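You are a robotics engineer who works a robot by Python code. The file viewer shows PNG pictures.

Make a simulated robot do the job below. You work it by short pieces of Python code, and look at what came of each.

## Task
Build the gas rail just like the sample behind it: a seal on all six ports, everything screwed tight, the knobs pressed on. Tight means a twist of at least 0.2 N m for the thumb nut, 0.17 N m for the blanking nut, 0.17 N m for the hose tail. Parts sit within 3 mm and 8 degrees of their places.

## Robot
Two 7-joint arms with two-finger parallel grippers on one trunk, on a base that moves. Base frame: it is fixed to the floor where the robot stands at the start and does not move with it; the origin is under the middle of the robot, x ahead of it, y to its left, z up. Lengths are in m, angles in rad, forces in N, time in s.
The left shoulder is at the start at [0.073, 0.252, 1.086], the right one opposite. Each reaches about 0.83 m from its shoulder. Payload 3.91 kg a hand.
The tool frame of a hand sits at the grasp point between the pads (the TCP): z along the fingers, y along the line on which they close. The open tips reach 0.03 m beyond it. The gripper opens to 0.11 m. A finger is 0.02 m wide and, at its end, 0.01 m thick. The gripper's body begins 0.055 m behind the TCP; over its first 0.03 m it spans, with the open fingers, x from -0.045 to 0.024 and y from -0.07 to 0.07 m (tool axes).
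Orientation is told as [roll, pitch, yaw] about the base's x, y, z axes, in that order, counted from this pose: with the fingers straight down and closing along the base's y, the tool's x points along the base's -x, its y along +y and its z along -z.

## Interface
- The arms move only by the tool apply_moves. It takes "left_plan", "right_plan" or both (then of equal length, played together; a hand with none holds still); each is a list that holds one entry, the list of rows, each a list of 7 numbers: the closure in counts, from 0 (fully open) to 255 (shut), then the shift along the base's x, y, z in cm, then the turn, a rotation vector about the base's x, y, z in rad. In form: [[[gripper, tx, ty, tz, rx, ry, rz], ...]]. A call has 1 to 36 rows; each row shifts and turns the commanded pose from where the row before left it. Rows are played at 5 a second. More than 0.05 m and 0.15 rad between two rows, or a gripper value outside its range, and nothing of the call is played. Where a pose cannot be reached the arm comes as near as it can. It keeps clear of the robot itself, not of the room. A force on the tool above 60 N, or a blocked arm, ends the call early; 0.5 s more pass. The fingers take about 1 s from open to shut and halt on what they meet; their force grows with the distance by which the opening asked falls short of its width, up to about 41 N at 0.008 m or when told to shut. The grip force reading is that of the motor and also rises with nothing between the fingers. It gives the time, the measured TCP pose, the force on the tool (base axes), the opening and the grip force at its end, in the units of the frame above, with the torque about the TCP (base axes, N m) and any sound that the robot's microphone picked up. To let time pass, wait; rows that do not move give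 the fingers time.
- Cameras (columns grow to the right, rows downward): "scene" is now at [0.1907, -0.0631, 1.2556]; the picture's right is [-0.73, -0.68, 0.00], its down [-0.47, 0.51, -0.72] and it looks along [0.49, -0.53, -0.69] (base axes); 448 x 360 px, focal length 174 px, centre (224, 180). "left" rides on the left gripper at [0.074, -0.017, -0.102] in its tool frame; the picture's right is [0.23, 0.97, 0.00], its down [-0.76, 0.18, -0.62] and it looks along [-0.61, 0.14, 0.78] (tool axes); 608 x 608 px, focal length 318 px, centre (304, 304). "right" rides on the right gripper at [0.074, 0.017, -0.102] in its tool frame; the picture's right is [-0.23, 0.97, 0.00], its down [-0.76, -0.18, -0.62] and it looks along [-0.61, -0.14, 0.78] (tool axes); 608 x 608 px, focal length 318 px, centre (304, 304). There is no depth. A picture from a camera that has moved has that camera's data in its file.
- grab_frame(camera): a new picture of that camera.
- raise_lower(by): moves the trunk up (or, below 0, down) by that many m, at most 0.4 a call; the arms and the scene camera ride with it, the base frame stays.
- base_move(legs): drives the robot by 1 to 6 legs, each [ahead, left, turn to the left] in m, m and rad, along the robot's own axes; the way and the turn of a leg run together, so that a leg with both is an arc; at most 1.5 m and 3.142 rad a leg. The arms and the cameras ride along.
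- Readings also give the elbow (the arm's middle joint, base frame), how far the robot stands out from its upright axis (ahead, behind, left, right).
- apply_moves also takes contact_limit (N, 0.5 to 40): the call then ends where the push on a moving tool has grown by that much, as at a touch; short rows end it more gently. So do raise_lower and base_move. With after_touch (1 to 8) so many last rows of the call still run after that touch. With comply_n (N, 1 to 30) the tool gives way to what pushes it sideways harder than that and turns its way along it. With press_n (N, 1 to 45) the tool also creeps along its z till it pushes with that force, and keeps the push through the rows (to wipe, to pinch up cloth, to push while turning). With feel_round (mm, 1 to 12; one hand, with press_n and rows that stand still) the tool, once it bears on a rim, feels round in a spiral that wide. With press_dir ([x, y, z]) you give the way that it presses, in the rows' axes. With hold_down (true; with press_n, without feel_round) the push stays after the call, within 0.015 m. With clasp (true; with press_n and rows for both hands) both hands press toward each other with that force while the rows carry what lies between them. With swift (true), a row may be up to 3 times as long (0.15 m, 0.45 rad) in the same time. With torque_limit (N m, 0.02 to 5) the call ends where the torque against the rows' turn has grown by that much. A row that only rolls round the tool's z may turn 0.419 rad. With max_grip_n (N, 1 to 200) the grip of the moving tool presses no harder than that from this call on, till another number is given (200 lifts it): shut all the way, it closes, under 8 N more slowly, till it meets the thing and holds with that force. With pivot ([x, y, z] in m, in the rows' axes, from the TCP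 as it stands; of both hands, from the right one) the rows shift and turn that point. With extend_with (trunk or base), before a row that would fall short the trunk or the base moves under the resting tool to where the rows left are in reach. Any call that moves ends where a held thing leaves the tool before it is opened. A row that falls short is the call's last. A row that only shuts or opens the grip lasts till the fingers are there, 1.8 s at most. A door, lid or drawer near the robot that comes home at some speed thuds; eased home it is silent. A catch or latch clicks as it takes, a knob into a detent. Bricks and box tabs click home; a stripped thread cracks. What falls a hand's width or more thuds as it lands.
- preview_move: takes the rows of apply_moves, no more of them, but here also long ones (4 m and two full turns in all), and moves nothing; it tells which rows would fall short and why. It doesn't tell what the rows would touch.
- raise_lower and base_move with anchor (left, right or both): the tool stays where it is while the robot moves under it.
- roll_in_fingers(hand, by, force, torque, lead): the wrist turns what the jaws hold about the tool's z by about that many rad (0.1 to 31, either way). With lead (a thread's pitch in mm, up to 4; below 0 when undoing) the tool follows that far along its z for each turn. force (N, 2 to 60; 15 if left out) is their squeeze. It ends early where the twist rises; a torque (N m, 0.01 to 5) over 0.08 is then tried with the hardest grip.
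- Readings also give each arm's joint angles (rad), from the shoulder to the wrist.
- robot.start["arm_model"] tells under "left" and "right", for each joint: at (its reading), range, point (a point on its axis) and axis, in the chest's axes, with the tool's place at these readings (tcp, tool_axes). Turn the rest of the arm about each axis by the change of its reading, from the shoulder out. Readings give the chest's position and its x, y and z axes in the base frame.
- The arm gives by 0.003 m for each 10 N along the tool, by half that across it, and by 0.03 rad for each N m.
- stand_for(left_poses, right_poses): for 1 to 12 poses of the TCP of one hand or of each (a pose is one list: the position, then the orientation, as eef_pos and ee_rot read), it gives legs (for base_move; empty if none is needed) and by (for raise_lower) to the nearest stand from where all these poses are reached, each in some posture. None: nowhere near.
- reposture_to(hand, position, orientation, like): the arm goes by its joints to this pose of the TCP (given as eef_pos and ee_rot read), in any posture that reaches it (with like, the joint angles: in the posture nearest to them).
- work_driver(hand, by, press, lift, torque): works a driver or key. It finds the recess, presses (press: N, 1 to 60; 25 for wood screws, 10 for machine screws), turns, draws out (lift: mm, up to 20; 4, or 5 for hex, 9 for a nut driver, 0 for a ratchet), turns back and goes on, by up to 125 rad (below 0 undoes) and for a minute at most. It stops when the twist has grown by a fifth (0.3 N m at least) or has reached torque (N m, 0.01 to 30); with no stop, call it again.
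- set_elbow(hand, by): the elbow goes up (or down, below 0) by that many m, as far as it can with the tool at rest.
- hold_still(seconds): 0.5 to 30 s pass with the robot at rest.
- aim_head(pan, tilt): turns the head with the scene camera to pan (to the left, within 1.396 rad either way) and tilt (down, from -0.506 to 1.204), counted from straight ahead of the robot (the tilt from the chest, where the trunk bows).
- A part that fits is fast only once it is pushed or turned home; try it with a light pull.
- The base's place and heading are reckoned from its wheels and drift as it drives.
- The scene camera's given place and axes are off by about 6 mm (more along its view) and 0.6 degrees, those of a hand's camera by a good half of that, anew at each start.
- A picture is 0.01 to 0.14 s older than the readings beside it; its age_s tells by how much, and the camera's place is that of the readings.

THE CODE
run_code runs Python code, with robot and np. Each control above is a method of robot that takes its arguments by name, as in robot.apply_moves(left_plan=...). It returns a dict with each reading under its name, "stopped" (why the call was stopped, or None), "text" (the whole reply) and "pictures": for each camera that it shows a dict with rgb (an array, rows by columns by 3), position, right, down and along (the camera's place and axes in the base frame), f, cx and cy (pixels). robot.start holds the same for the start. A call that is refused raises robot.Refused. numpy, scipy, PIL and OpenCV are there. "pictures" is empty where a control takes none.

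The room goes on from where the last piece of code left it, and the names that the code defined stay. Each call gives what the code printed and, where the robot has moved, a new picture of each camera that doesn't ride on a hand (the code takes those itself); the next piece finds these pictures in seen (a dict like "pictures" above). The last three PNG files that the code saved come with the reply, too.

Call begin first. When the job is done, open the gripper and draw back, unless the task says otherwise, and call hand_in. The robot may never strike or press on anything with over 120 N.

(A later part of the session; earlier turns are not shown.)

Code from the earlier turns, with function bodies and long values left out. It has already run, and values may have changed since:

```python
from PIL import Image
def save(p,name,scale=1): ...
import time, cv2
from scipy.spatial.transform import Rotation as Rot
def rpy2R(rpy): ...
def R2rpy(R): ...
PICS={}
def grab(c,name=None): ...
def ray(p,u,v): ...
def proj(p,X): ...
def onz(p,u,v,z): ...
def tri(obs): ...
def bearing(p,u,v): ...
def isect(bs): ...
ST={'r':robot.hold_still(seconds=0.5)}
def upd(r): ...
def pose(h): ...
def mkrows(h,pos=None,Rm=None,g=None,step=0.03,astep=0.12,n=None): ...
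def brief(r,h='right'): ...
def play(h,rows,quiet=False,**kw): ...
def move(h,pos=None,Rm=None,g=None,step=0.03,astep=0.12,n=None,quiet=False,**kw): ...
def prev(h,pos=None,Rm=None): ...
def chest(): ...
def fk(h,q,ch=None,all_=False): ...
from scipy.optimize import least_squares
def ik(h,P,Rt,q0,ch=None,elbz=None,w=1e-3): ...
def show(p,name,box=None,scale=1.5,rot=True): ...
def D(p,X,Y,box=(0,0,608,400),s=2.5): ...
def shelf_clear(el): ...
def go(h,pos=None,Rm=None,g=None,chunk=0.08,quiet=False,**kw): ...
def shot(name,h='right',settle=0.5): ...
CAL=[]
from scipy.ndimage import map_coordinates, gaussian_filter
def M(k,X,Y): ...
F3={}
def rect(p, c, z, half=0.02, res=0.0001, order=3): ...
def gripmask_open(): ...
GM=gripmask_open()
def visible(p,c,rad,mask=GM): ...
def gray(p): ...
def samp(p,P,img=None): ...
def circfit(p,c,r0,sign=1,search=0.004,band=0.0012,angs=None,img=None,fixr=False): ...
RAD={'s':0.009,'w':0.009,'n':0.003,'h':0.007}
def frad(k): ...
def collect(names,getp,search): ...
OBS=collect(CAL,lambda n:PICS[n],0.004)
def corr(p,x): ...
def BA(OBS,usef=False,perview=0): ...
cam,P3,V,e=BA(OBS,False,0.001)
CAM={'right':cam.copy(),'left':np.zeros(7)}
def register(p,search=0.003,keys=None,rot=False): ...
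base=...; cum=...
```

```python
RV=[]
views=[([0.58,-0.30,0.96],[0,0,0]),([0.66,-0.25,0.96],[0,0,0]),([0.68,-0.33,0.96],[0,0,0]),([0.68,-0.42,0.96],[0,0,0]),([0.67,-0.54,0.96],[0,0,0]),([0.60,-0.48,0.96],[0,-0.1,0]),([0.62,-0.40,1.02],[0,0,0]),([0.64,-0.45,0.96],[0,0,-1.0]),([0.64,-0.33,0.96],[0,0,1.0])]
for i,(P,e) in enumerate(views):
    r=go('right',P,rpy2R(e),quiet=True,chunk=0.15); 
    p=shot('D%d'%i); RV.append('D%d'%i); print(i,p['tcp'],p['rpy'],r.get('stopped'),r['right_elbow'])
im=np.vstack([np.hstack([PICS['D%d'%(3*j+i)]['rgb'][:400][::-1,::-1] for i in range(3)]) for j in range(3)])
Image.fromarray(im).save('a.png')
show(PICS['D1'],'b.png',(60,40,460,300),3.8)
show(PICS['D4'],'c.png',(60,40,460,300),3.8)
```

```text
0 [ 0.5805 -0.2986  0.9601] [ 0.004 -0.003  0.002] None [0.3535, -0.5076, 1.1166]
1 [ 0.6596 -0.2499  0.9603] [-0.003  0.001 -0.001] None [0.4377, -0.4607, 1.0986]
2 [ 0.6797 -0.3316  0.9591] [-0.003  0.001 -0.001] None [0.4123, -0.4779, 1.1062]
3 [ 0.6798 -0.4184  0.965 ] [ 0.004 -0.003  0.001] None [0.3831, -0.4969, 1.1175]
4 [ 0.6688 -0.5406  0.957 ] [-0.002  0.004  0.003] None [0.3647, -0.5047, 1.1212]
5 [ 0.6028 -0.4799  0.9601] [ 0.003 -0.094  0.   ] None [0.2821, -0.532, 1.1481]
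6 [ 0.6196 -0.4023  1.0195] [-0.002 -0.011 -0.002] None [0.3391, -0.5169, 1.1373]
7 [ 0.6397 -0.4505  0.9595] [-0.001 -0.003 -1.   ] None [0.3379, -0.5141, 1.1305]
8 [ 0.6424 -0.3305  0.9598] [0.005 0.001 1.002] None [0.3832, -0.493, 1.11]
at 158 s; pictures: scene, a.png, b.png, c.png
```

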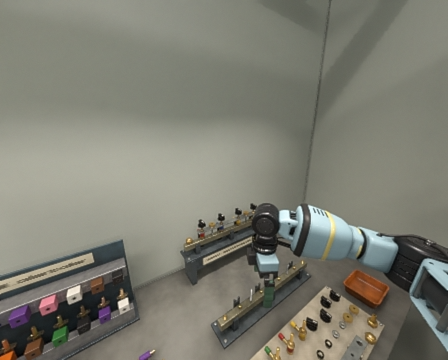

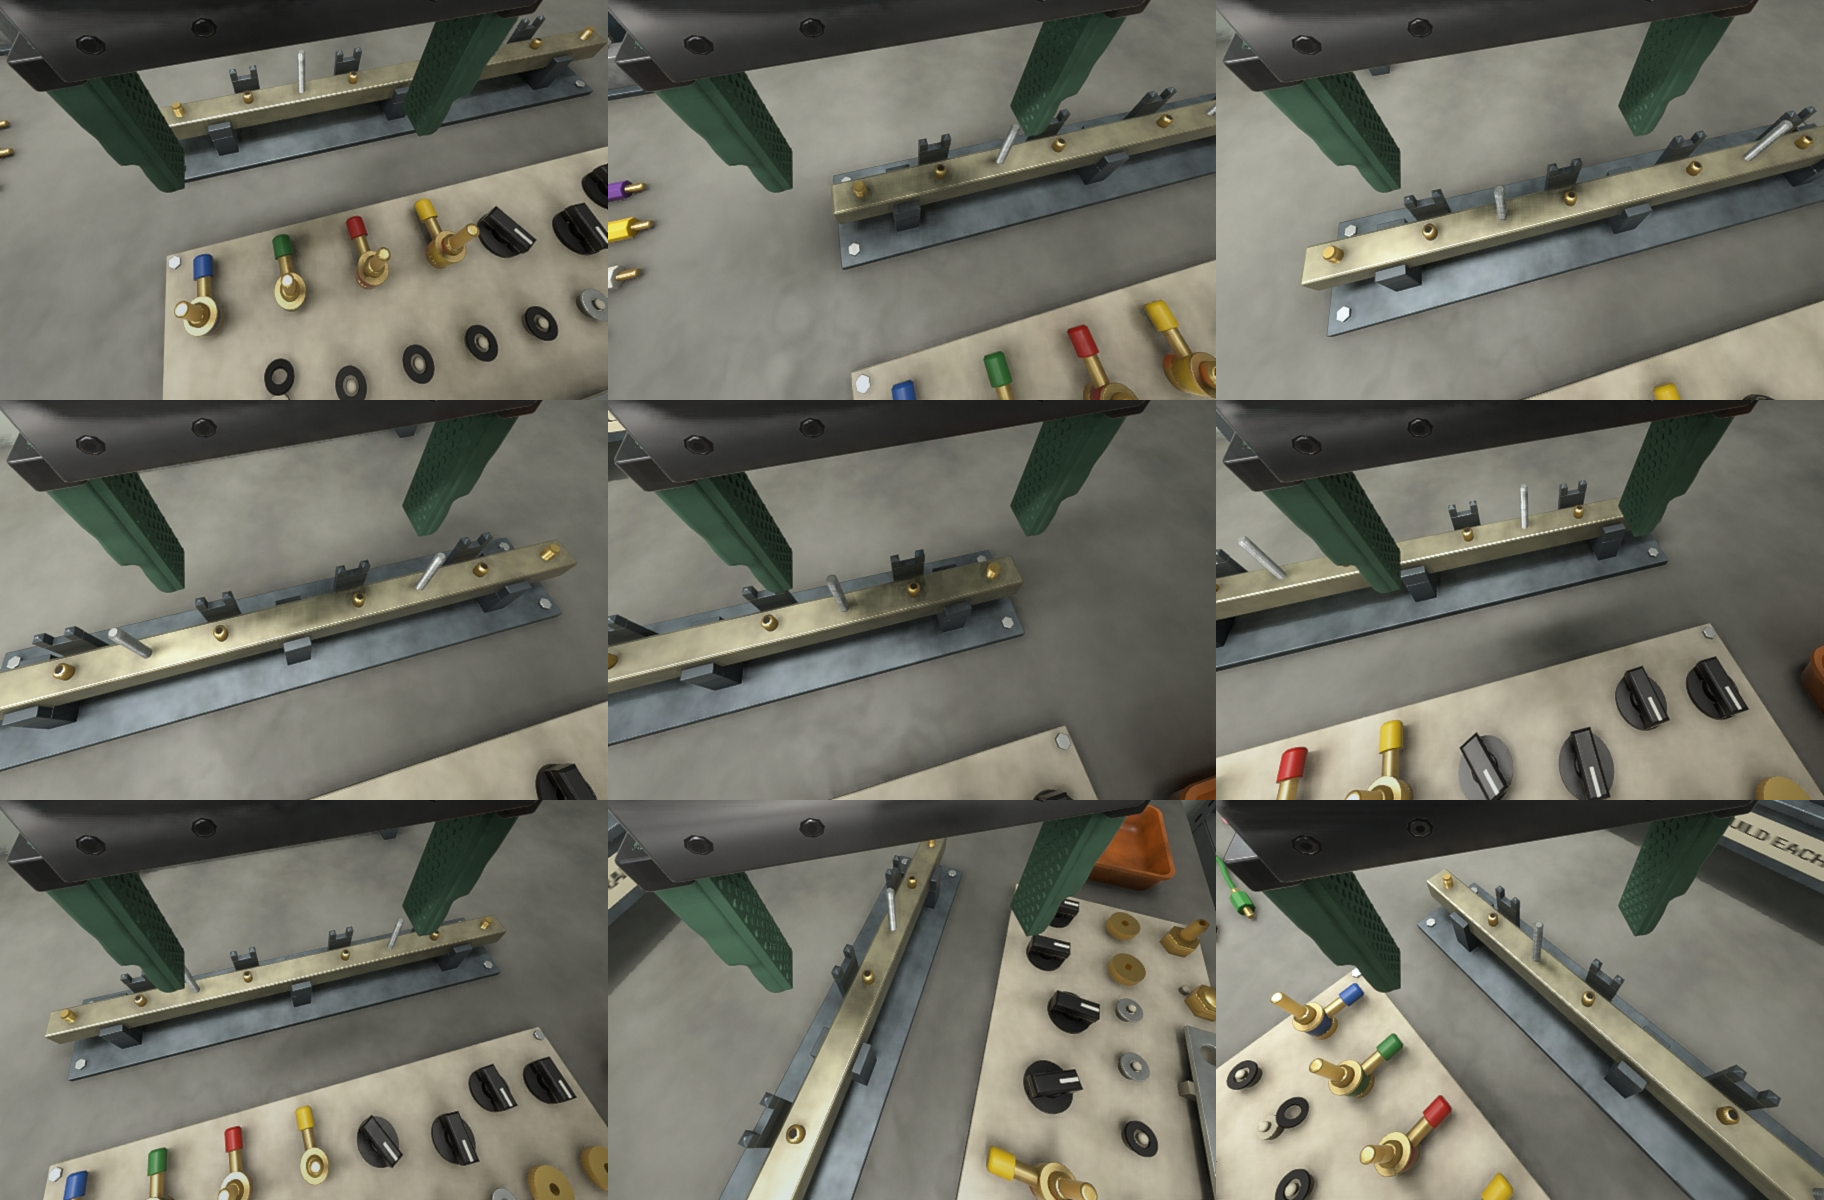

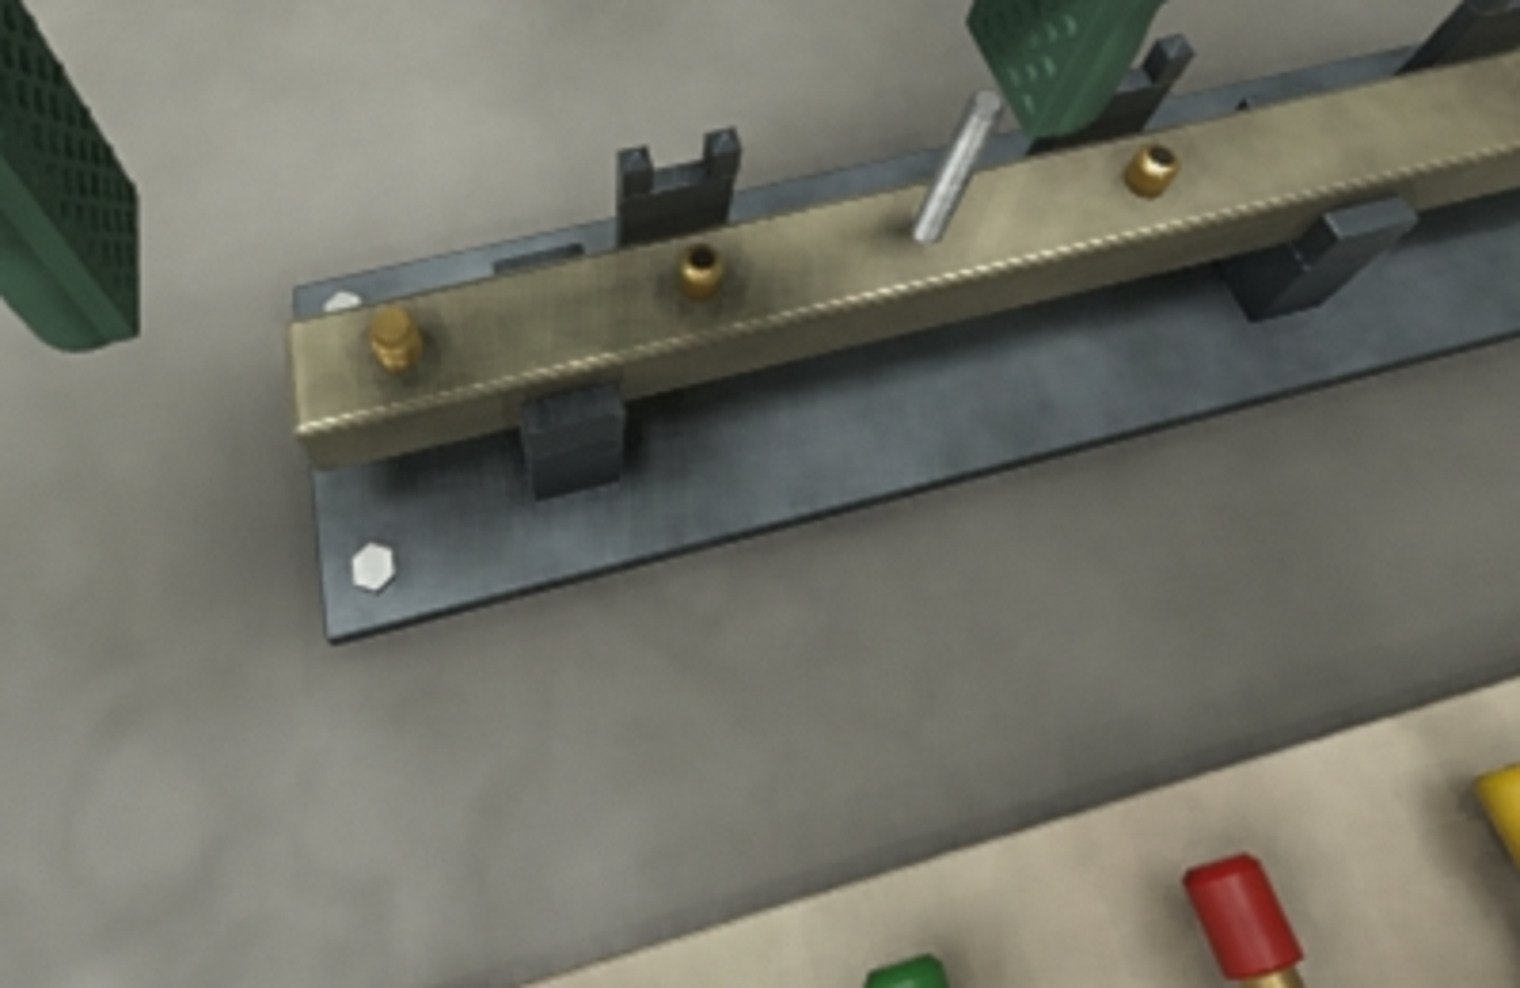

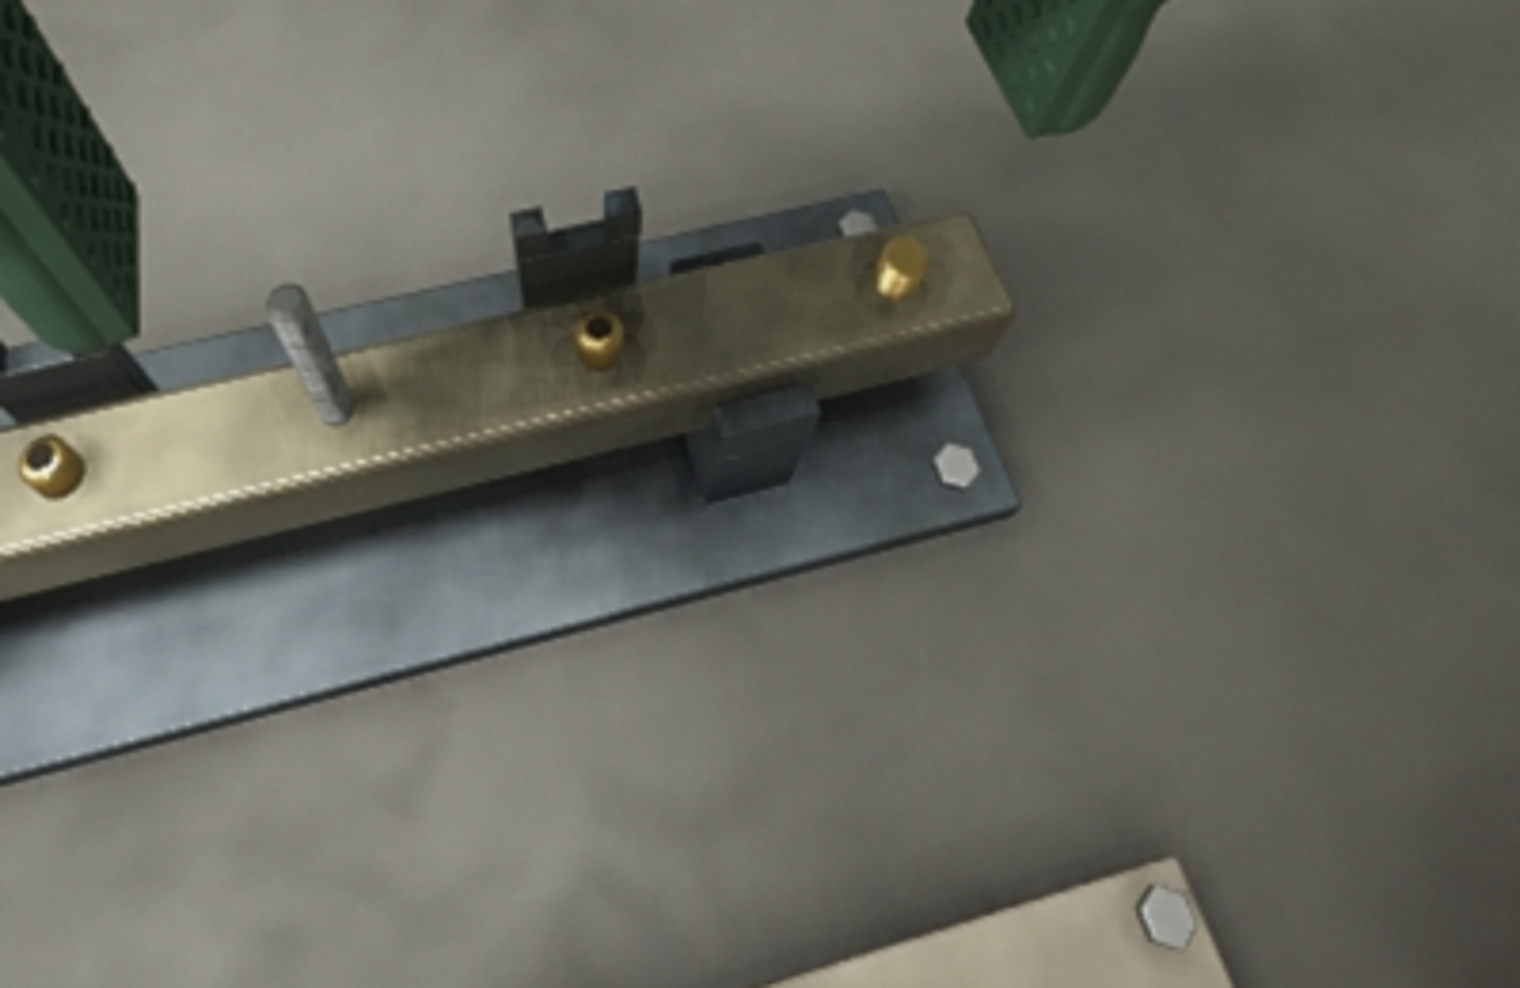

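```python
Q={n:corr(PICS[n],CAM['right']) for n in RV+CAL}
def N(k,X,Y):
    i,j=k%3,k//3; return (Q['D%d'%k],608-(X-608*i),400-(Y-400*j))
pts=dict(p1=[(1,859,185),(2,1329,252),(8,1446,879)],p2=[(1,940,168),(2,1429,229),(3,62,669),(8,1493,916)],p3=[(1,1060,142),(2,1571,196),(3,219,630),(8,1589,996)],
p4=[(2,1696,166),(3,359,597),(4,767,620),(7,795,1132)],p5=[(3,483,567),(4,913,586),(7,868,974)],p6=[(3,554,549),(4,993,569),(6,488,922)],
bFL=[(1,854,249),(2,1343,314),(6,81,1064),(8,1431,922)],bFR=[(3,545,604),(4,1008,623),(5,1653,552),(6,489,966),(7,952,874)],
bBL=[(1,846,180),(2,1351,231),(3,13,662)],bBR=[(3,504,545),(4,981,558)],
kBL=[(0,175,262),(1,863,383),(6,55,1174),(8,1356,972)],kBR=[(4,1063,741),(5,1708,632),(6,538,1033)],
st1=[(2,1499,189),(3,112,632),(0,301,54),(8,1538,925)],st2=[(3,441,556),(4,831,579),(5,1524,488),(7,890,891)],
railFL=[(1,835,213),(2,1302,281),(6,46,1036),(8,1427,884)],railFR=[(3,577,563),(4,1023,580),(6,505,931)],railBL=[(1,833,185),(2,1306,248),(6,50,1011)],railBR=[(3,561,540),(4,1011,556),(6,494,917)],
plFL=[(1,842,268),(2,1328,334),(6,69,1079),(8,1418,925)],plFR=[(3,560,613),(4,1024,633),(6,499,973),(5,1667,560)],
bdBL=[(0,167,255),(1,851,373),(6,47,1166)],bdBR=[(4,1065,726),(5,1710,624),(6,539,1027)])
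T3={}
for k,o in pts.items():
    X,res=tri([N(*a) for a in o]); T3[k]=X; print(k,X,np.abs(res).max())
print(tri([(Q['C8'],)+M(8,149,1157)[1:],(Q['C11'],)+M(11,2069,1151)[1:],(Q['C9'],)+M(9,693,1009)[1:]]))
print(tri([(Q['C0'],)+M(0,462,364)[1:],(Q['C6'],)+M(6,1779,681)[1:],(Q['C2'],)+M(2,1676,182)[1:]]))
```

```text
p1 [ 0.6718 -0.2168  0.8668] 1.0
p2 [ 0.673  -0.272   0.8633] 2.2
p3 [ 0.6726 -0.3622  0.8633] 1.3
p4 [ 0.6621 -0.4241  0.8935] 128.7
p5 [ 0.677  -0.5179  0.8485] 62.2
p6 [ 0.6701 -0.5963  0.868 ] 1.2
bFL [ 0.65   -0.2027  0.81  ] 1.0
bFR [ 0.6492 -0.6127  0.808 ] 0.9
bBL [ 0.7041 -0.2029  0.8097] 1.2
bBR [ 0.7042 -0.6115  0.8112] 0.1
kBL [ 0.5748 -0.1993  0.8114] 1.3
kBR [ 0.5747 -0.6148  0.811 ] 1.8
st1 [ 0.6722 -0.317   0.9001] 1.1
st2 [ 0.6714 -0.4981  0.9005] 1.2
railFL [ 0.6626 -0.198   0.8547] 2.2
railFR [ 0.6622 -0.6174  0.8551] 1.1
railBL [ 0.6796 -0.2     0.8618] 1.4
railBR [ 0.6795 -0.6158  0.8579] 1.7
plFL [ 0.6412 -0.1918  0.8042] 1.1
plFR [ 0.6405 -0.6228  0.8038] 1.0
bdBL [ 0.5809 -0.1933  0.8121] 2.1
bdBR [ 0.5803 -0.6218  0.8075] 0.9
(array([ 0.4186, -0.198 ,  0.8093]), [array([ 0.3, -1.5]), array([-0.9, -1.9]), array([-1.7,  2.1])])
(array([ 0.4177, -0.6215,  0.7976]), [array([1.2, 1.5]), array([-0.5, -1.1]), array([-0.2,  0.6])])
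at 158 s; pictures: none, as the robot has not moved
```

```python
def vview(p,c,half=0.02,n=400,up=(0,0,1)):
    # virtual camera at p's position looking at c, upright; half = half width in m at c
    o=np.array(p['position']); a=np.asarray(c)-o; d=np.linalg.norm(a); a=a/d
    r=np.cross(a,up); r/=np.linalg.norm(r); dn=np.cross(a,r)
    q=dict(position=o,along=a,right=r,down=dn,f=n/2*d/half,cx=n/2,cy=n/2)
    U,Vv=np.meshgrid(np.arange(n)+.5,np.arange(n)+.5)
    X=o+a+r*((U-n/2)/q['f'])[...,None]+dn*((Vv-n/2)/q['f'])[...,None]
    uv=proj(p,X)
    q['rgb']=cv2.remap(p['rgb'],(uv[...,0]-.5).astype(np.float32),(uv[...,1]-.5).astype(np.float32),cv2.INTER_CUBIC)
    return q
VV=[vview(Q[n],[0.672,-0.258,0.85],0.04,600) for n in ['D0','D1','D2','D8','D3','D6']]
Image.fromarray(np.vstack([np.hstack([v['rgb'] for v in VV[:3]]),np.hstack([v['rgb'] for v in VV[3:]])])).save('a.png')
```

```text
at 158 s; pictures: a.png
```

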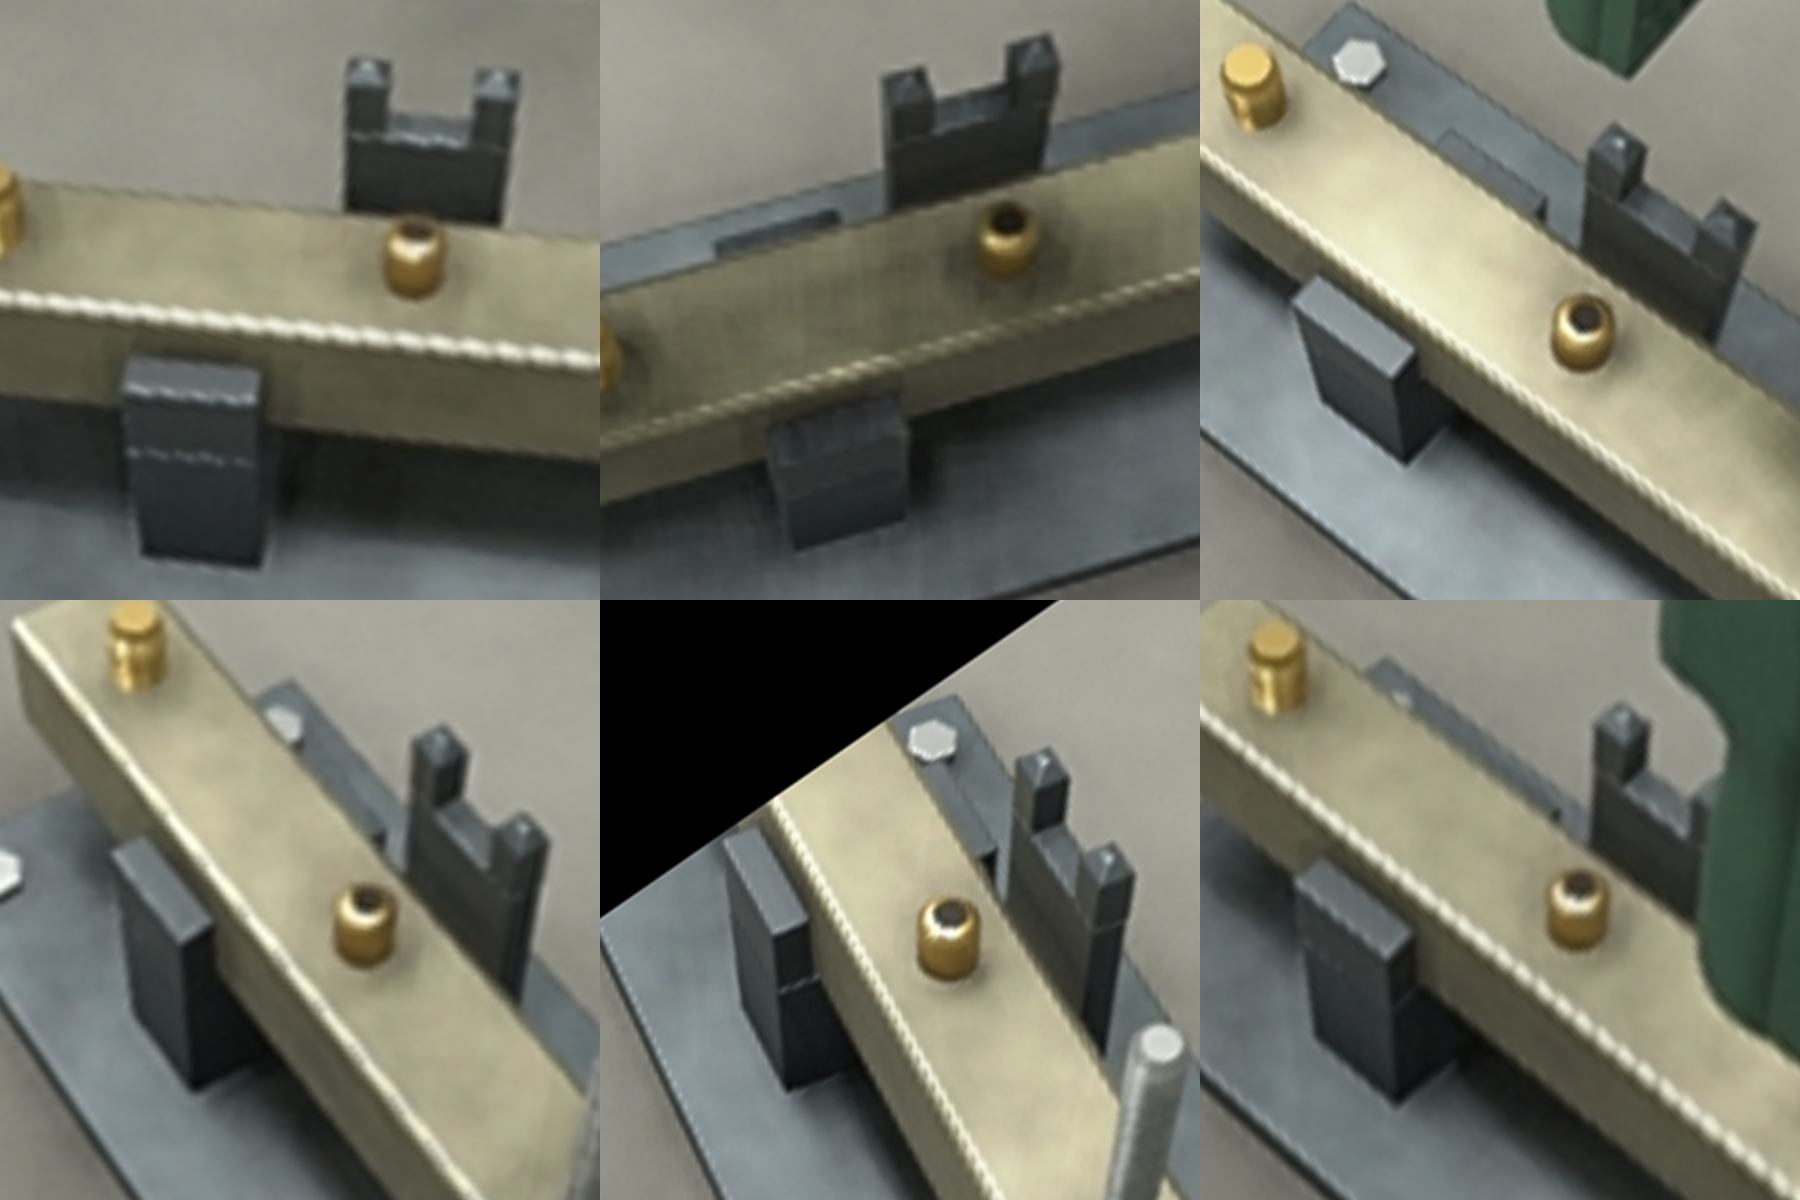

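```python
def W(k,X,Y): return (VV[k],X-600*(k%3),Y-600*(k//3))
pts=dict(crFLtop=[(0,124,388),(1,776,463),(2,1292,302),(3,113,852),(5,1298,876)],crFRtop=[(0,258,399),(1,908,430),(2,1392,378),(3,183,946),(4,775,934),(5,1389,960)],crBRtop=[(0,262,368),(1,897,397),(2,1417,347),(3,213,923),(4,808,919),(5,1413,933)],
crFRbot=[(0,263,565),(1,905,519),(2,1406,463),(3,195,1089),(4,790,1089),(5,1396,1102)],
prongL=[(0,369,66),(1,906,82),(2,1619,143),(3,441,739),(4,1044,760),(5,1622,713)],prongR=[(0,498,76),(1,1035,50),(2,1728,218),(3,525,827),(4,1110,856)],
port=[(0,416,228),(1,1008,217),(2,1586,318),(3,368,897),(4,950,913),(5,1581,881)],forkfloorR=[(0,473,148),(2,1696,248),(3,488,876),(4,1075,893)],p1=[(2,1250,64),(3,137,614),(5,1275,637)])
for k,o in pts.items():
    X,res=tri([W(*a) for a in o]); print(k,X,np.abs(res).max())
```

```text
crFLtop [ 0.6552 -0.2366  0.8497] 8.6
crFRtop [ 0.6553 -0.2541  0.8486] 6.2
crBRtop [ 0.6602 -0.2539  0.8492] 7.0
crFRbot [ 0.6553 -0.2538  0.8085] 7.3
prongL [ 0.6885 -0.2639  0.8782] 11.1
prongR [ 0.6886 -0.2805  0.8779] 8.4
port [ 0.672  -0.2723  0.867 ] 10.2
forkfloorR [ 0.6865 -0.278   0.8677] 7.2
p1 [ 0.6721 -0.217   0.8692] 5.7
at 158 s; pictures: none, as the robot has not moved
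```

```python
TH=dict(x0=0.672,y0=-0.407,psi=-0.002,rw=0.010,rl=0.2095,rz0=0.838,rz1=0.858,cf=-0.0168,cb=-0.0118,cw=0.0088,cz=0.849,cv=0.162,
 ff=0.014,fb=0.019,fw=0.011,fi=0.0056,fz=0.868,pz=0.8765,pf=-0.031,pb=0.040,pl=0.2155,tz=0.803,plz=0.808,bf=-0.2595,bb=-0.0915,bl=0.214,br=-0.2145,bz=0.809)
VF=[0.135,0.045,-0.045,-0.135]
def boxes(t):
    B=[(-t['rw'],t['rw'],-t['rl'],t['rl'],t['rz0'],t['rz1']),(t['pf'],t['pb'],-t['pl'],t['pl'],t['tz'],t['plz']),(t['bf'],t['bb'],t['br'],t['bl'],t['tz'],t['bz'])]
    for v in (t['cv'],0,-t['cv']): B.append((t['cf'],t['cb'],v-t['cw'],v+t['cw'],t['plz'],t['cz']))
    for v in VF:
        B.append((t['ff'],t['fb'],v-t['fw'],v+t['fw'],t['plz'],t['fz']))
        B.append((t['ff'],t['fb'],v+t['fi'],v+t['fw'],t['fz'],t['pz']))
        B.append((t['ff'],t['fb'],v-t['fw'],v-t['fi'],t['fz'],t['pz']))
    return np.array(B).reshape(-1,3,2)
def r2w(P,t=None):
    t=t or TH; P=np.asarray(P,float); c,s=np.cos(t['psi']),np.sin(t['psi'])
    return np.stack([t['x0']+c*P[...,0]-s*P[...,1],t['y0']+s*P[...,0]+c*P[...,1],P[...,2]],-1)
def w2r(P,t=None):
    t=t or TH; P=np.asarray(P,float); c,s=np.cos(t['psi']),np.sin(t['psi']); dx=P[...,0]-t['x0'];dy=P[...,1]-t['y0']
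    return np.stack([c*dx+s*dy,-s*dx+c*dy,P[...,2]],-1)
def spts(B,bi,fr): return B[bi,:,0]+(B[bi,:,1]-B[bi,:,0])*fr
def greenmask(p):
    if 'gm' not in p:
        a=cv2.GaussianBlur(p['rgb'],(0,0),1.0).astype(float)
        m=((a[...,1]>1.22*a[...,0]+2)&(a[...,1]>1.05*a[...,2])).astype(np.uint8)
        m=cv2.morphologyEx(m,cv2.MORPH_OPEN,np.ones((3,3),np.uint8))
        body=np.zeros_like(m)
        if p.get('hand','right')=='right': cv2.fillPoly(body,[np.array([(0,470),(55,385),(540,312),(608,305),(608,608),(0,608)],np.int32)],1)
        else: cv2.fillPoly(body,[np.array([(608,470),(553,385),(68,312),(0,300),(0,608),(608,608)],np.int32)],1)
        p['gm']=cv2.dilate(m|body,np.ones((9,9),np.uint8))
    return p['gm']
EXTRA=[]  # occluder boxes in rail frame
def gen(q,t,mask,occl=()):
    B=boxes(t); o=w2r(q['position'],t); bi=[];fr=[];ax=[]
    for b in range(len(B)):
        for a in range(3):
            i,j=[k for k in range(3) if k!=a]
            for si in (0,1):
                for sj in (0,1):
                    fi=(o[i]>B[b,i,1]) if si else (o[i]<B[b,i,0]); fj=(o[j]>B[b,j,1]) if sj else (o[j]<B[b,j,0])
                    if fi==fj: continue
                    if b>=6 and a!=2: continue
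                    Ln=B[b,a,1]-B[b,a,0]; n=max(1,int(Ln/(0.006 if Ln>0.1 else 0.002)))
                    for s in (np.arange(n)+.5)/n:
                        f=np.zeros(3);f[a]=s;f[i]=si;f[j]=sj; bi.append(b);fr.append(f);ax.append(a)
    bi=np.array(bi);fr=np.array(fr);ax=np.array(ax); P=spts(B,bi,fr)
    Pw=r2w(P,t); ok=((Pw-q['position'])@q['along'])>0.04
    uv=proj(q,Pw); ok&=(uv.min(1)>6)&(uv.max(1)<602)
    ii=np.clip(uv,0,607).astype(int); ok&=mask[ii[:,1],ii[:,0]]==0
    ok&=np.linalg.norm(Pw-q['position'],axis=1)<0.42
    d=P-o
    AB=list(B)+[np.array(x).reshape(3,2) for x in list(EXTRA)+list(occl)]
    for b,Bb in enumerate(AB):
        m=0.0007
        with np.errstate(all='ignore'):
            t1=(Bb[:,0]-m-o)/d;t2=(Bb[:,1]+m-o)/d
        tn=np.minimum(t1,t2).max(1);tf=np.maximum(t1,t2).min(1)
        hit=(tn<tf)&(tn<1-0.003/np.linalg.norm(d,axis=1))&(bi!=b); ok&=~hit
    return bi[ok],fr[ok],ax[ok]
def measure(q,t,S,rng=3.0):
    bi,fr,ax=S; P=spts(boxes(t),bi,fr); uv=proj(q,r2w(P,t)); tg=proj(q,r2w(P+1e-3*np.eye(3)[ax],t))-uv
    ln=np.linalg.norm(tg,axis=1); tg/=ln[:,None]; nm=np.stack([-tg[:,1],tg[:,0]],1)
    s=np.arange(-rng-1.5,rng+1.51,0.25); prof=0
    img=q['rgb'].astype(np.float32)
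    for a in (-1,0,1):
        U=uv[:,None,:]+nm[:,None,:]*s[None,:,None]+a*tg[:,None,:]-.5
        prof=prof+cv2.remap(img,U[...,0].astype(np.float32),U[...,1].astype(np.float32),cv2.INTER_CUBIC)/3
    from scipy.ndimage import gaussian_filter1d
    g=np.linalg.norm(gaussian_filter1d(prof,2.0,axis=1,order=1,mode='nearest'),axis=2)*4
    gi=g[:,5:-5]; k=(gi*np.exp(-0.5*(s[5:-5]/(rng*1.2))**2)).argmax(1)+5; ar=np.arange(len(k))
    for _ in range(4): k=np.clip(np.where(g[ar,k+1]>g[ar,k],k+1,np.where(g[ar,k-1]>g[ar,k],k-1,k)),1,len(s)-2)
    y0,y1,y2=g[ar,k-1],g[ar,k],g[ar,k+1]; off=s[k]+0.25*np.clip(0.5*(y0-y2)/(y0-2*y1+y2-1e-9),-1,1)
    ok=(np.abs(off)<rng)&(y1>9)&(ln>0.35)
    return bi[ok],fr[ok],(uv+nm*off[:,None])[ok],nm[ok]
def shifted(q,v):
    q=dict(q); q['position']=q['position']+v; return q
for k in ['bFL','bFR','bBL','bBR','kBL','kBR']: F3[k]=T3[k].copy()
F3['kFL']=np.array([0.4186,-0.199,0.811]);F3['kFR']=np.array([0.4178,-0.6155,0.811])
for k,v in zip(['p2','p3','p4','p5'],VF): F3[k]=r2w([0,v,0.866])
def frad(k): return {'h2':0.0036,'h5':0.0036}.get(k) or dict(RAD,b=0.0042,k=0.0042,p=0.0022)[k[0]]
def fsign(k): return {'w':0,'b':-1,'k':-1}.get(k[0],1)
def circobs(q,search,mask,keys=None):
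    obs=[]
    for k,X in F3.items():
        if keys is not None and k not in keys: continue
        if not visible(q,X,frad(k)+0.001,mask): continue
        o,d=ray(q,*proj(q,X))
        if -d[2]<0.62: continue
        f=circfit(q,X,frad(k),fsign(k),search,band=0.0012 if frad(k)>0.003 else 0.0009)
        if f is None or f[2]>0.0003 or f[3]<0.85 or abs(f[1]-frad(k))>0.0005: continue
        obs.append((k,proj(q,f[0])))
    return obs
NAMES=CAL+RV
VS={n:np.zeros(3) for n in NAMES}
for n in CAL: VS[n]=V[n].copy()
def fullBA(rng,search):
    global TH
    data={}
    for n in NAMES:
        p=PICS[n]; gray(p); m=greenmask(p); q=shifted(corr(p,CAM['right']),VS[n])
        data[n]=(measure(q,TH,gen(q,TH,m),rng),circobs(q,search,m))
    tk=list(TH); ks=sorted({k for n in NAMES for k,_ in data[n][1]})
    x0=np.concatenate([CAM['right'][:6],[TH[k] for k in tk],np.ravel([F3[k] for k in ks]),np.ravel([VS[n] for n in NAMES])])
    def un(x):
        a=6+len(tk); b=a+3*len(ks)
        return np.append(x[:6],0),dict(zip(tk,x[6:a])),dict(zip(ks,x[a:b].reshape(-1,3))),dict(zip(NAMES,x[b:].reshape(-1,3)))
    def f(x,det=False):
        cam,t,P,Vv=un(x); B=boxes(t); e=[]
        for n in NAMES:
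            q=shifted(corr(PICS[n],cam),Vv[n]); (bi,fr,uv,nm),co=data[n]
            e1=((proj(q,r2w(spts(B,bi,fr),t))-uv)*nm).sum(1)*0.5
            e2=(proj(q,np.array([P[k] for k,_ in co]))-np.array([u for _,u in co])).ravel()*1.5 if co else np.zeros(0)
            if det: print(n,len(e1),'edge med %.2f'%np.median(np.abs(e1*2)),len(co),'circ rms %.2f'%(np.sqrt(np.mean((e2/1.5)**2)) if co else 0),np.round(Vv[n]*1000,2))
            e+=[e1,e2,Vv[n]*300]
        e.append((x-x0)[6:]*30)
        return np.concatenate(e)
    s=least_squares(f,x0,loss='soft_l1',f_scale=0.25,x_scale=0.001,max_nfev=15)
    CAM['right'],TH,P,Vv=un(s.x); F3.update(P); VS.update(Vv); return f,s
t0=time.time()
f_,s_=fullBA(4.0,0.002); f_,s_=fullBA(2.0,0.001); f_(s_.x,True); print(time.time()-t0)
print(CAM['right']); print({k:round(v,4) for k,v in TH.items()})
for k in F3: print(k,F3[k],w2r(F3[k]))
```

```text
C0 166 edge med 0.11 7 circ rms 0.11 [ 0.46  1.91 -0.76]
C1 158 edge med 0.09 8 circ rms 0.23 [ 0.37 -0.4  -0.82]
C2 162 edge med 0.07 6 circ rms 0.14 [-0.73 -0.59  0.27]
C3 163 edge med 0.12 9 circ rms 0.15 [0.23 0.86 0.37]
C4 157 edge med 0.10 13 circ rms 0.11 [ 1.89  1.2  -0.27]
C5 206 edge med 0.16 8 circ rms 0.13 [-0.94 -0.24 -0.35]
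C6 349 edge med 0.13 15 circ rms 0.15 [-0.08 -0.98  0.93]
C7 375 edge med 0.12 6 circ rms 0.15 [-0.26 -0.06 -0.07]
C8 111 edge med 0.09 13 circ rms 0.09 [-0.16 -0.32 -0.53]
C9 217 edge med 0.15 8 circ rms 0.14 [ 0.9   0.11 -0.7 ]
C10 197 edge med 0.15 9 circ rms 0.19 [-0.52 -0.03  1.13]
C11 120 edge med 0.14 11 circ rms 0.08 [-1.02 -1.38 -1.2 ]
D0 413 edge med 0.10 6 circ rms 0.15 [-0.08  0.34 -0.03]
D1 452 edge med 0.18 5 circ rms 0.39 [-0.1  -0.36  0.67]
D2 564 edge med 0.11 6 circ rms 0.06 [-0.13 -0.54  1.09]
D3 573 edge med 0.13 7 circ rms 0.15 [0.02 1.04 0.9 ]
D4 383 edge med 0.13 4 circ rms 0.28 [ 1.15  0.52 -0.05]
D5 384 edge med 0.13 4 circ rms 0.33 [0.57 0.95 0.49]
D6 606 edge med 0.11 8 circ rms 0.17 [-0.15 -0.38 -0.84]
D7 411 edge med 0.11 9 circ rms 0.11 [ 0.18 -0.22 -0.34]
D8 455 edge med 0.13 5 circ rms 0.40 [-0.56 -0.07  0.36]
65.7634105682373
[ 0.      0.0006 -0.0036  0.0008 -0.0015  0.0052  0.    ]
{'x0': np.float64(0.671), 'y0': np.float64(-0.4071), 'psi': np.float64(0.0018), 'rw': np.float64(0.0101), 'rl': np.float64(0.2084), 'rz0': np.float64(0.8362), 'rz1': np.float64(0.8573), 'cf': np.float64(-0.0161), 'cb': np.float64(-0.0107), 'cw': np.float64(0.0088), 'cz': np.float64(0.8489), 'cv': np.float64(0.162), 'ff': np.float64(0.0149), 'fb': np.float64(0.0195), 'fw': np.float64(0.0108), 'fi': np.float64(0.0054), 'fz': np.float64(0.8687), 'pz': np.float64(0.8757), 'pf': np.float64(-0.0307), 'pb': np.float64(0.0423), 'pl': np.float64(0.2141), 'tz': np.float64(0.8058), 'plz': np.float64(0.8075), 'bf': np.float64(-0.2592), 'bb': np.float64(-0.0896), 'bl': np.float64(0.2148), 'br': np.float64(-0.2146), 'bz': np.float64(0.8069)}
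s1 [ 0.4822 -0.2175  0.8177] [-0.1884  0.1899  0.8177]
s3 [ 0.4825 -0.3015  0.8177] [-0.1883  0.106   0.8177]
s4 [ 0.4826 -0.3434  0.8176] [-0.1883  0.064   0.8176]
s5 [ 0.4826 -0.3854  0.8176] [-0.1883  0.022   0.8176]
s6 [ 0.4827 -0.4274  0.8177] [-0.1883 -0.0199  0.8177]
w1 [ 0.4828 -0.4694  0.8175] [-0.1883 -0.0619  0.8175]
w2 [ 0.483  -0.5107  0.8176] [-0.1881 -0.1032  0.8176]
n1 [ 0.4829 -0.5474  0.8202] [-0.1883 -0.1399  0.8202]
n2 [ 0.483  -0.5933  0.8204] [-0.1883 -0.1859  0.8204]
h1 [ 0.4343 -0.2226  0.8231] [-0.2364  0.1849  0.8231]
h2 [ 0.4344 -0.2676  0.8233] [-0.2363  0.1399  0.8233]
h3 [ 0.4345 -0.3125  0.8232] [-0.2364  0.0951  0.8232]
h4 [ 0.4347 -0.4024  0.8232] [-0.2363  0.0051  0.8232]
h5 [ 0.4347 -0.4474  0.8232] [-0.2363 -0.0399  0.8232]
h6 [ 0.4348 -0.4924  0.8229] [-0.2364 -0.0848  0.8229]
bFL [ 0.6494 -0.203   0.8103] [-0.0213  0.2042  0.8103]
bFR [ 0.6499 -0.6111  0.8103] [-0.0214 -0.2039  0.8103]
bBL [ 0.7031 -0.2032  0.811 ] [0.0324 0.2038 0.811 ]
bBR [ 0.7034 -0.6094  0.8125] [ 0.032  -0.2023  0.8125]
kBL [ 0.5744 -0.1991  0.81  ] [-0.0962  0.2082  0.81  ]
kBR [ 0.5749 -0.6144  0.8114] [-0.0964 -0.2071  0.8114]
kFL [ 0.4184 -0.1995  0.81  ] [-0.2522  0.2081  0.81  ]
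kFR [ 0.4192 -0.615   0.8111] [-0.2522 -0.2074  0.8111]
p2 [ 0.6717 -0.272   0.8664] [0.0009 0.1351 0.8664]
p3 [ 0.6717 -0.3621  0.8667] [0.0008 0.045  0.8667]
p4 [ 0.672  -0.4522  0.8667] [ 0.0009 -0.0451  0.8667]
p5 [ 0.6719 -0.5422  0.8664] [ 0.0007 -0.1351  0.8664]
at 158 s; pictures: none, as the robot has not moved
```

```python
for k in ['bBL','bBR']: F3.pop(k)
def basis(p):
    B=np.stack([p['right'],p['down'],p['along']],1); u,_,vt=np.linalg.svd(B); return u@vt
offs=[];rots=[]
for n in NAMES:
    p=PICS[n]; Rt=rpy2R(p['rpy']); offs.append(Rt.T@(p['position']-p['tcp'])); rots.append(Rt.T@basis(p))
print(np.mean(offs,0),np.std(offs,0))
RC={'right':Rot.from_matrix(rots).mean().as_matrix()}; print(RC['right'],np.std([Rot.from_matrix(r@RC['right'].T).as_rotvec() for r in rots],0))
OFFN={'right':np.mean(offs,0)}
go('right',[0.56,-0.30,0.97],rpy2R([0,0,0]))
FI=[]
for g in [0,70,140,200,255]:
    r=play('right',[[g,0,0,0,0,0,0]]*3,quiet=True); p=shot('F%d'%g); FI.append(p); print(g,p['w'],ST['r']['right_grip_force'])
play('right',[[0,0,0,0,0,0,0]],quiet=True)
def toolcam(p,h='right'):
    q=dict(p); B=RC[h]; x=CAM[h]; B2=B@Rot.from_rotvec(x[3:6]).as_matrix()
    q['position']=OFFN[h]+B@x[:3]; q['right'],q['down'],q['along']=B2.T; return q
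print(toolcam(p)['position'])
FV=[vview(toolcam(p),[0,s*p['w']/2,0.022],0.022,440,up=(-1,0,0)) for s in (1,-1) for p in FI[:4]]
Image.fromarray(np.vstack([np.hstack([v['rgb'] for v in FV[:4]]),np.hstack([v['rgb'] for v in FV[4:]])])).save('a.png')
show(FI[3],'b.png',(150,150,450,400),4)
```

```text
[ 0.0741  0.0176 -0.1012] [0.0011 0.0011 0.0008]
[[-0.2275 -0.7615 -0.607 ]
 [ 0.9738 -0.1778 -0.1419]
 [ 0.0001 -0.6233  0.7819]] [0.0013 0.0013 0.0012]
t=160.9 pos=[0.5602, -0.2987, 0.9703] rot=[-0.004, -0.004, 0.008] F=[0.2, -0.1, 0.3] M=[0.02, -0.02, -0.03] w=0.1101 gf=0.1 elb=[0.3404, -0.5136, 1.1274] | right joints allow a turn about the tool's z of: [2.094, -3.84]
  q [1.599, 1.318, -1.103, 2.222, 1.531, -1.689, 0.866]
0 0.1101 0.1
70 0.0799 0.0
140 0.0504 0.1
200 0.0238 0.0
255 0.0003 31.8
[ 0.0758  0.018  -0.1043]
at 170 s; pictures: scene, a.png, b.png
```

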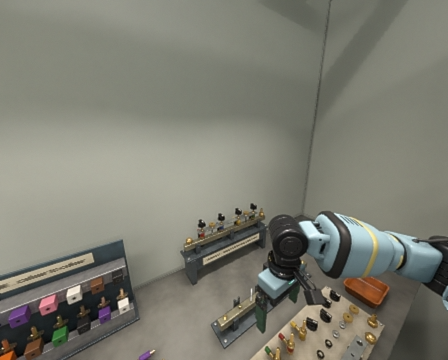

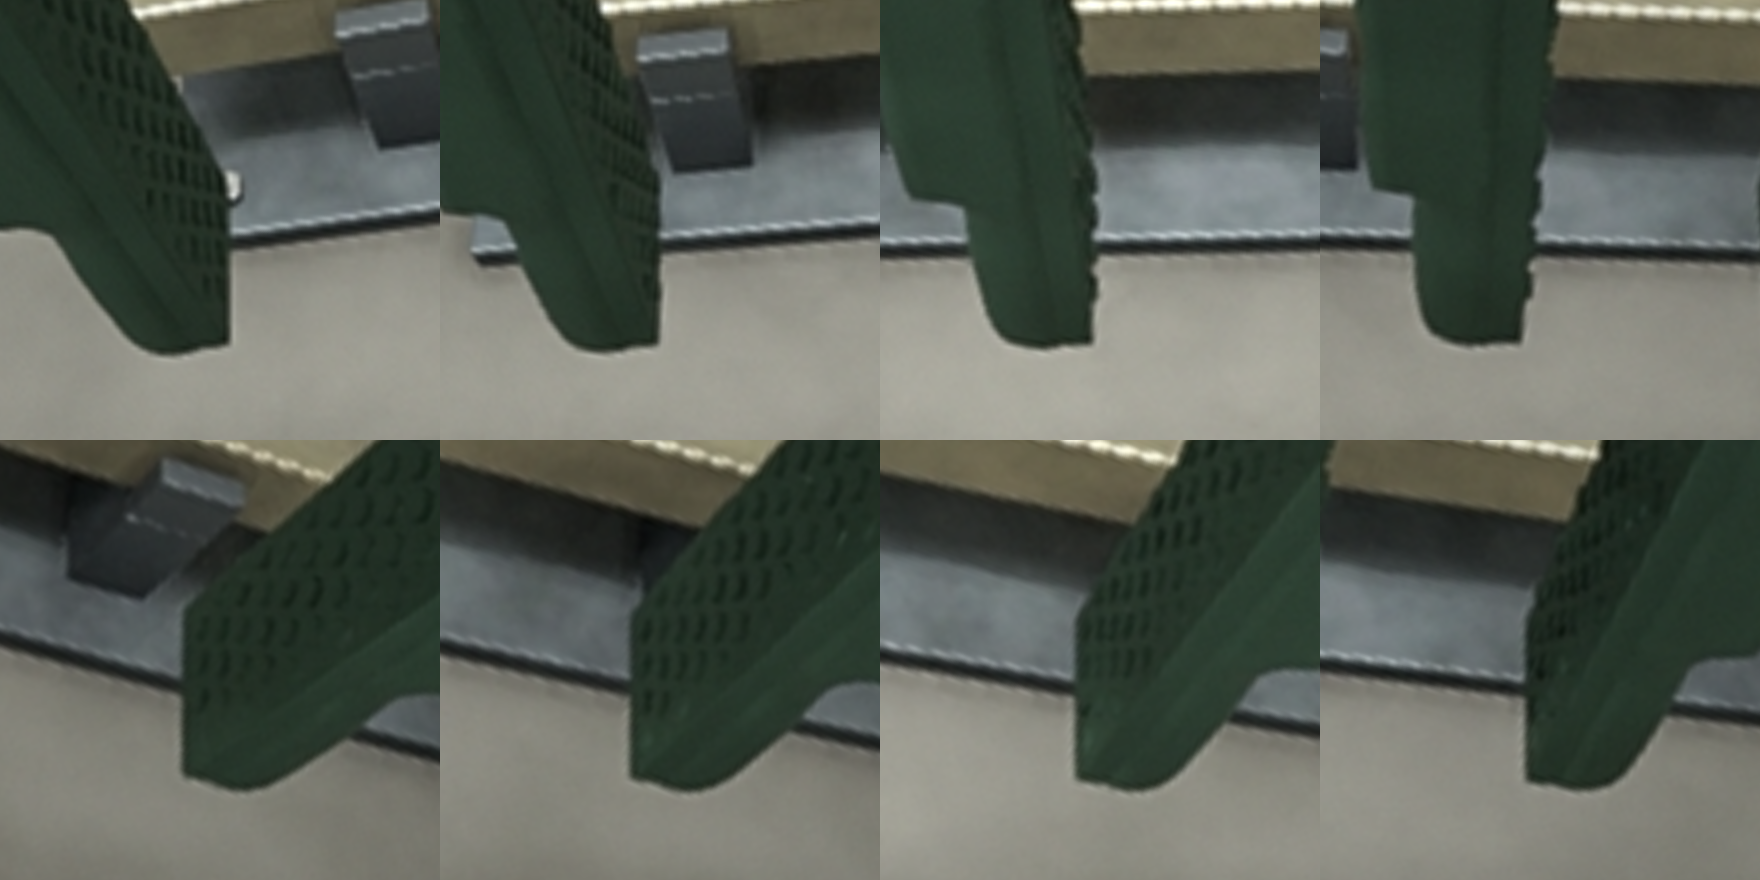

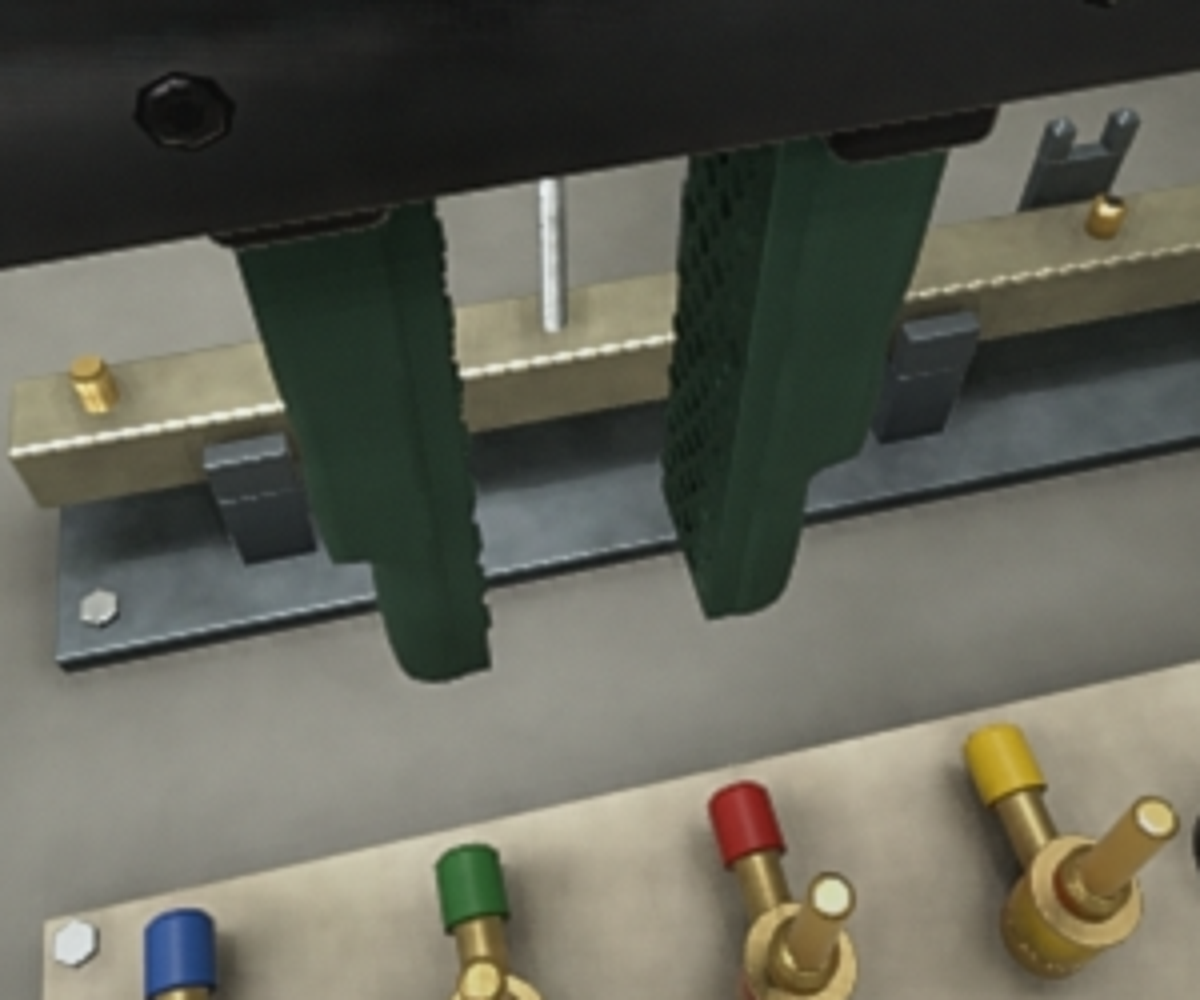

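```python
near=[(230,344),(658,343),(1092,343),(1522,343),(184,775),(631,778),(1077,779),(1527,781)]
far={0:(229,177),1:(660,178),4:(184,611),5:(632,612),6:(1078,614)}
def solvec(d):
    def f(x):
        e=[]
        for i,(X,Y) in d.items():
            s=1 if i<4 else -1; w=FI[i%4]['w']
            e+=list(proj(FV[i],[x[0],x[1]+s*(w/2+x[2]),x[3]])-[X-440*(i%4),Y-440*(i//4)])
        return e
    s=least_squares(f,[0.01,0,0,0.03],x_scale=0.001); return s.x,np.round(s.fun,1)
print(solvec(dict(enumerate(near)))); print(solvec(far))
```

```text
(array([0.0096, 0.0005, 0.0009, 0.0302]), array([-0.9, -2. ,  1.9, -0.5, -1.4, -0.6,  0.1, -1.2, -0.4,  1.9, -0.5,  0.7,  1.2,  1.3, -1.1,  0.3]))
(array([-0.0098,  0.0005,  0.0008,  0.0298]), array([-0.2,  0.7,  0.5,  1.3,  1. , -2.8, -0.7, -0.1,  0.3,  1.1]))
at 170 s; pictures: none, as the robot has not moved
```

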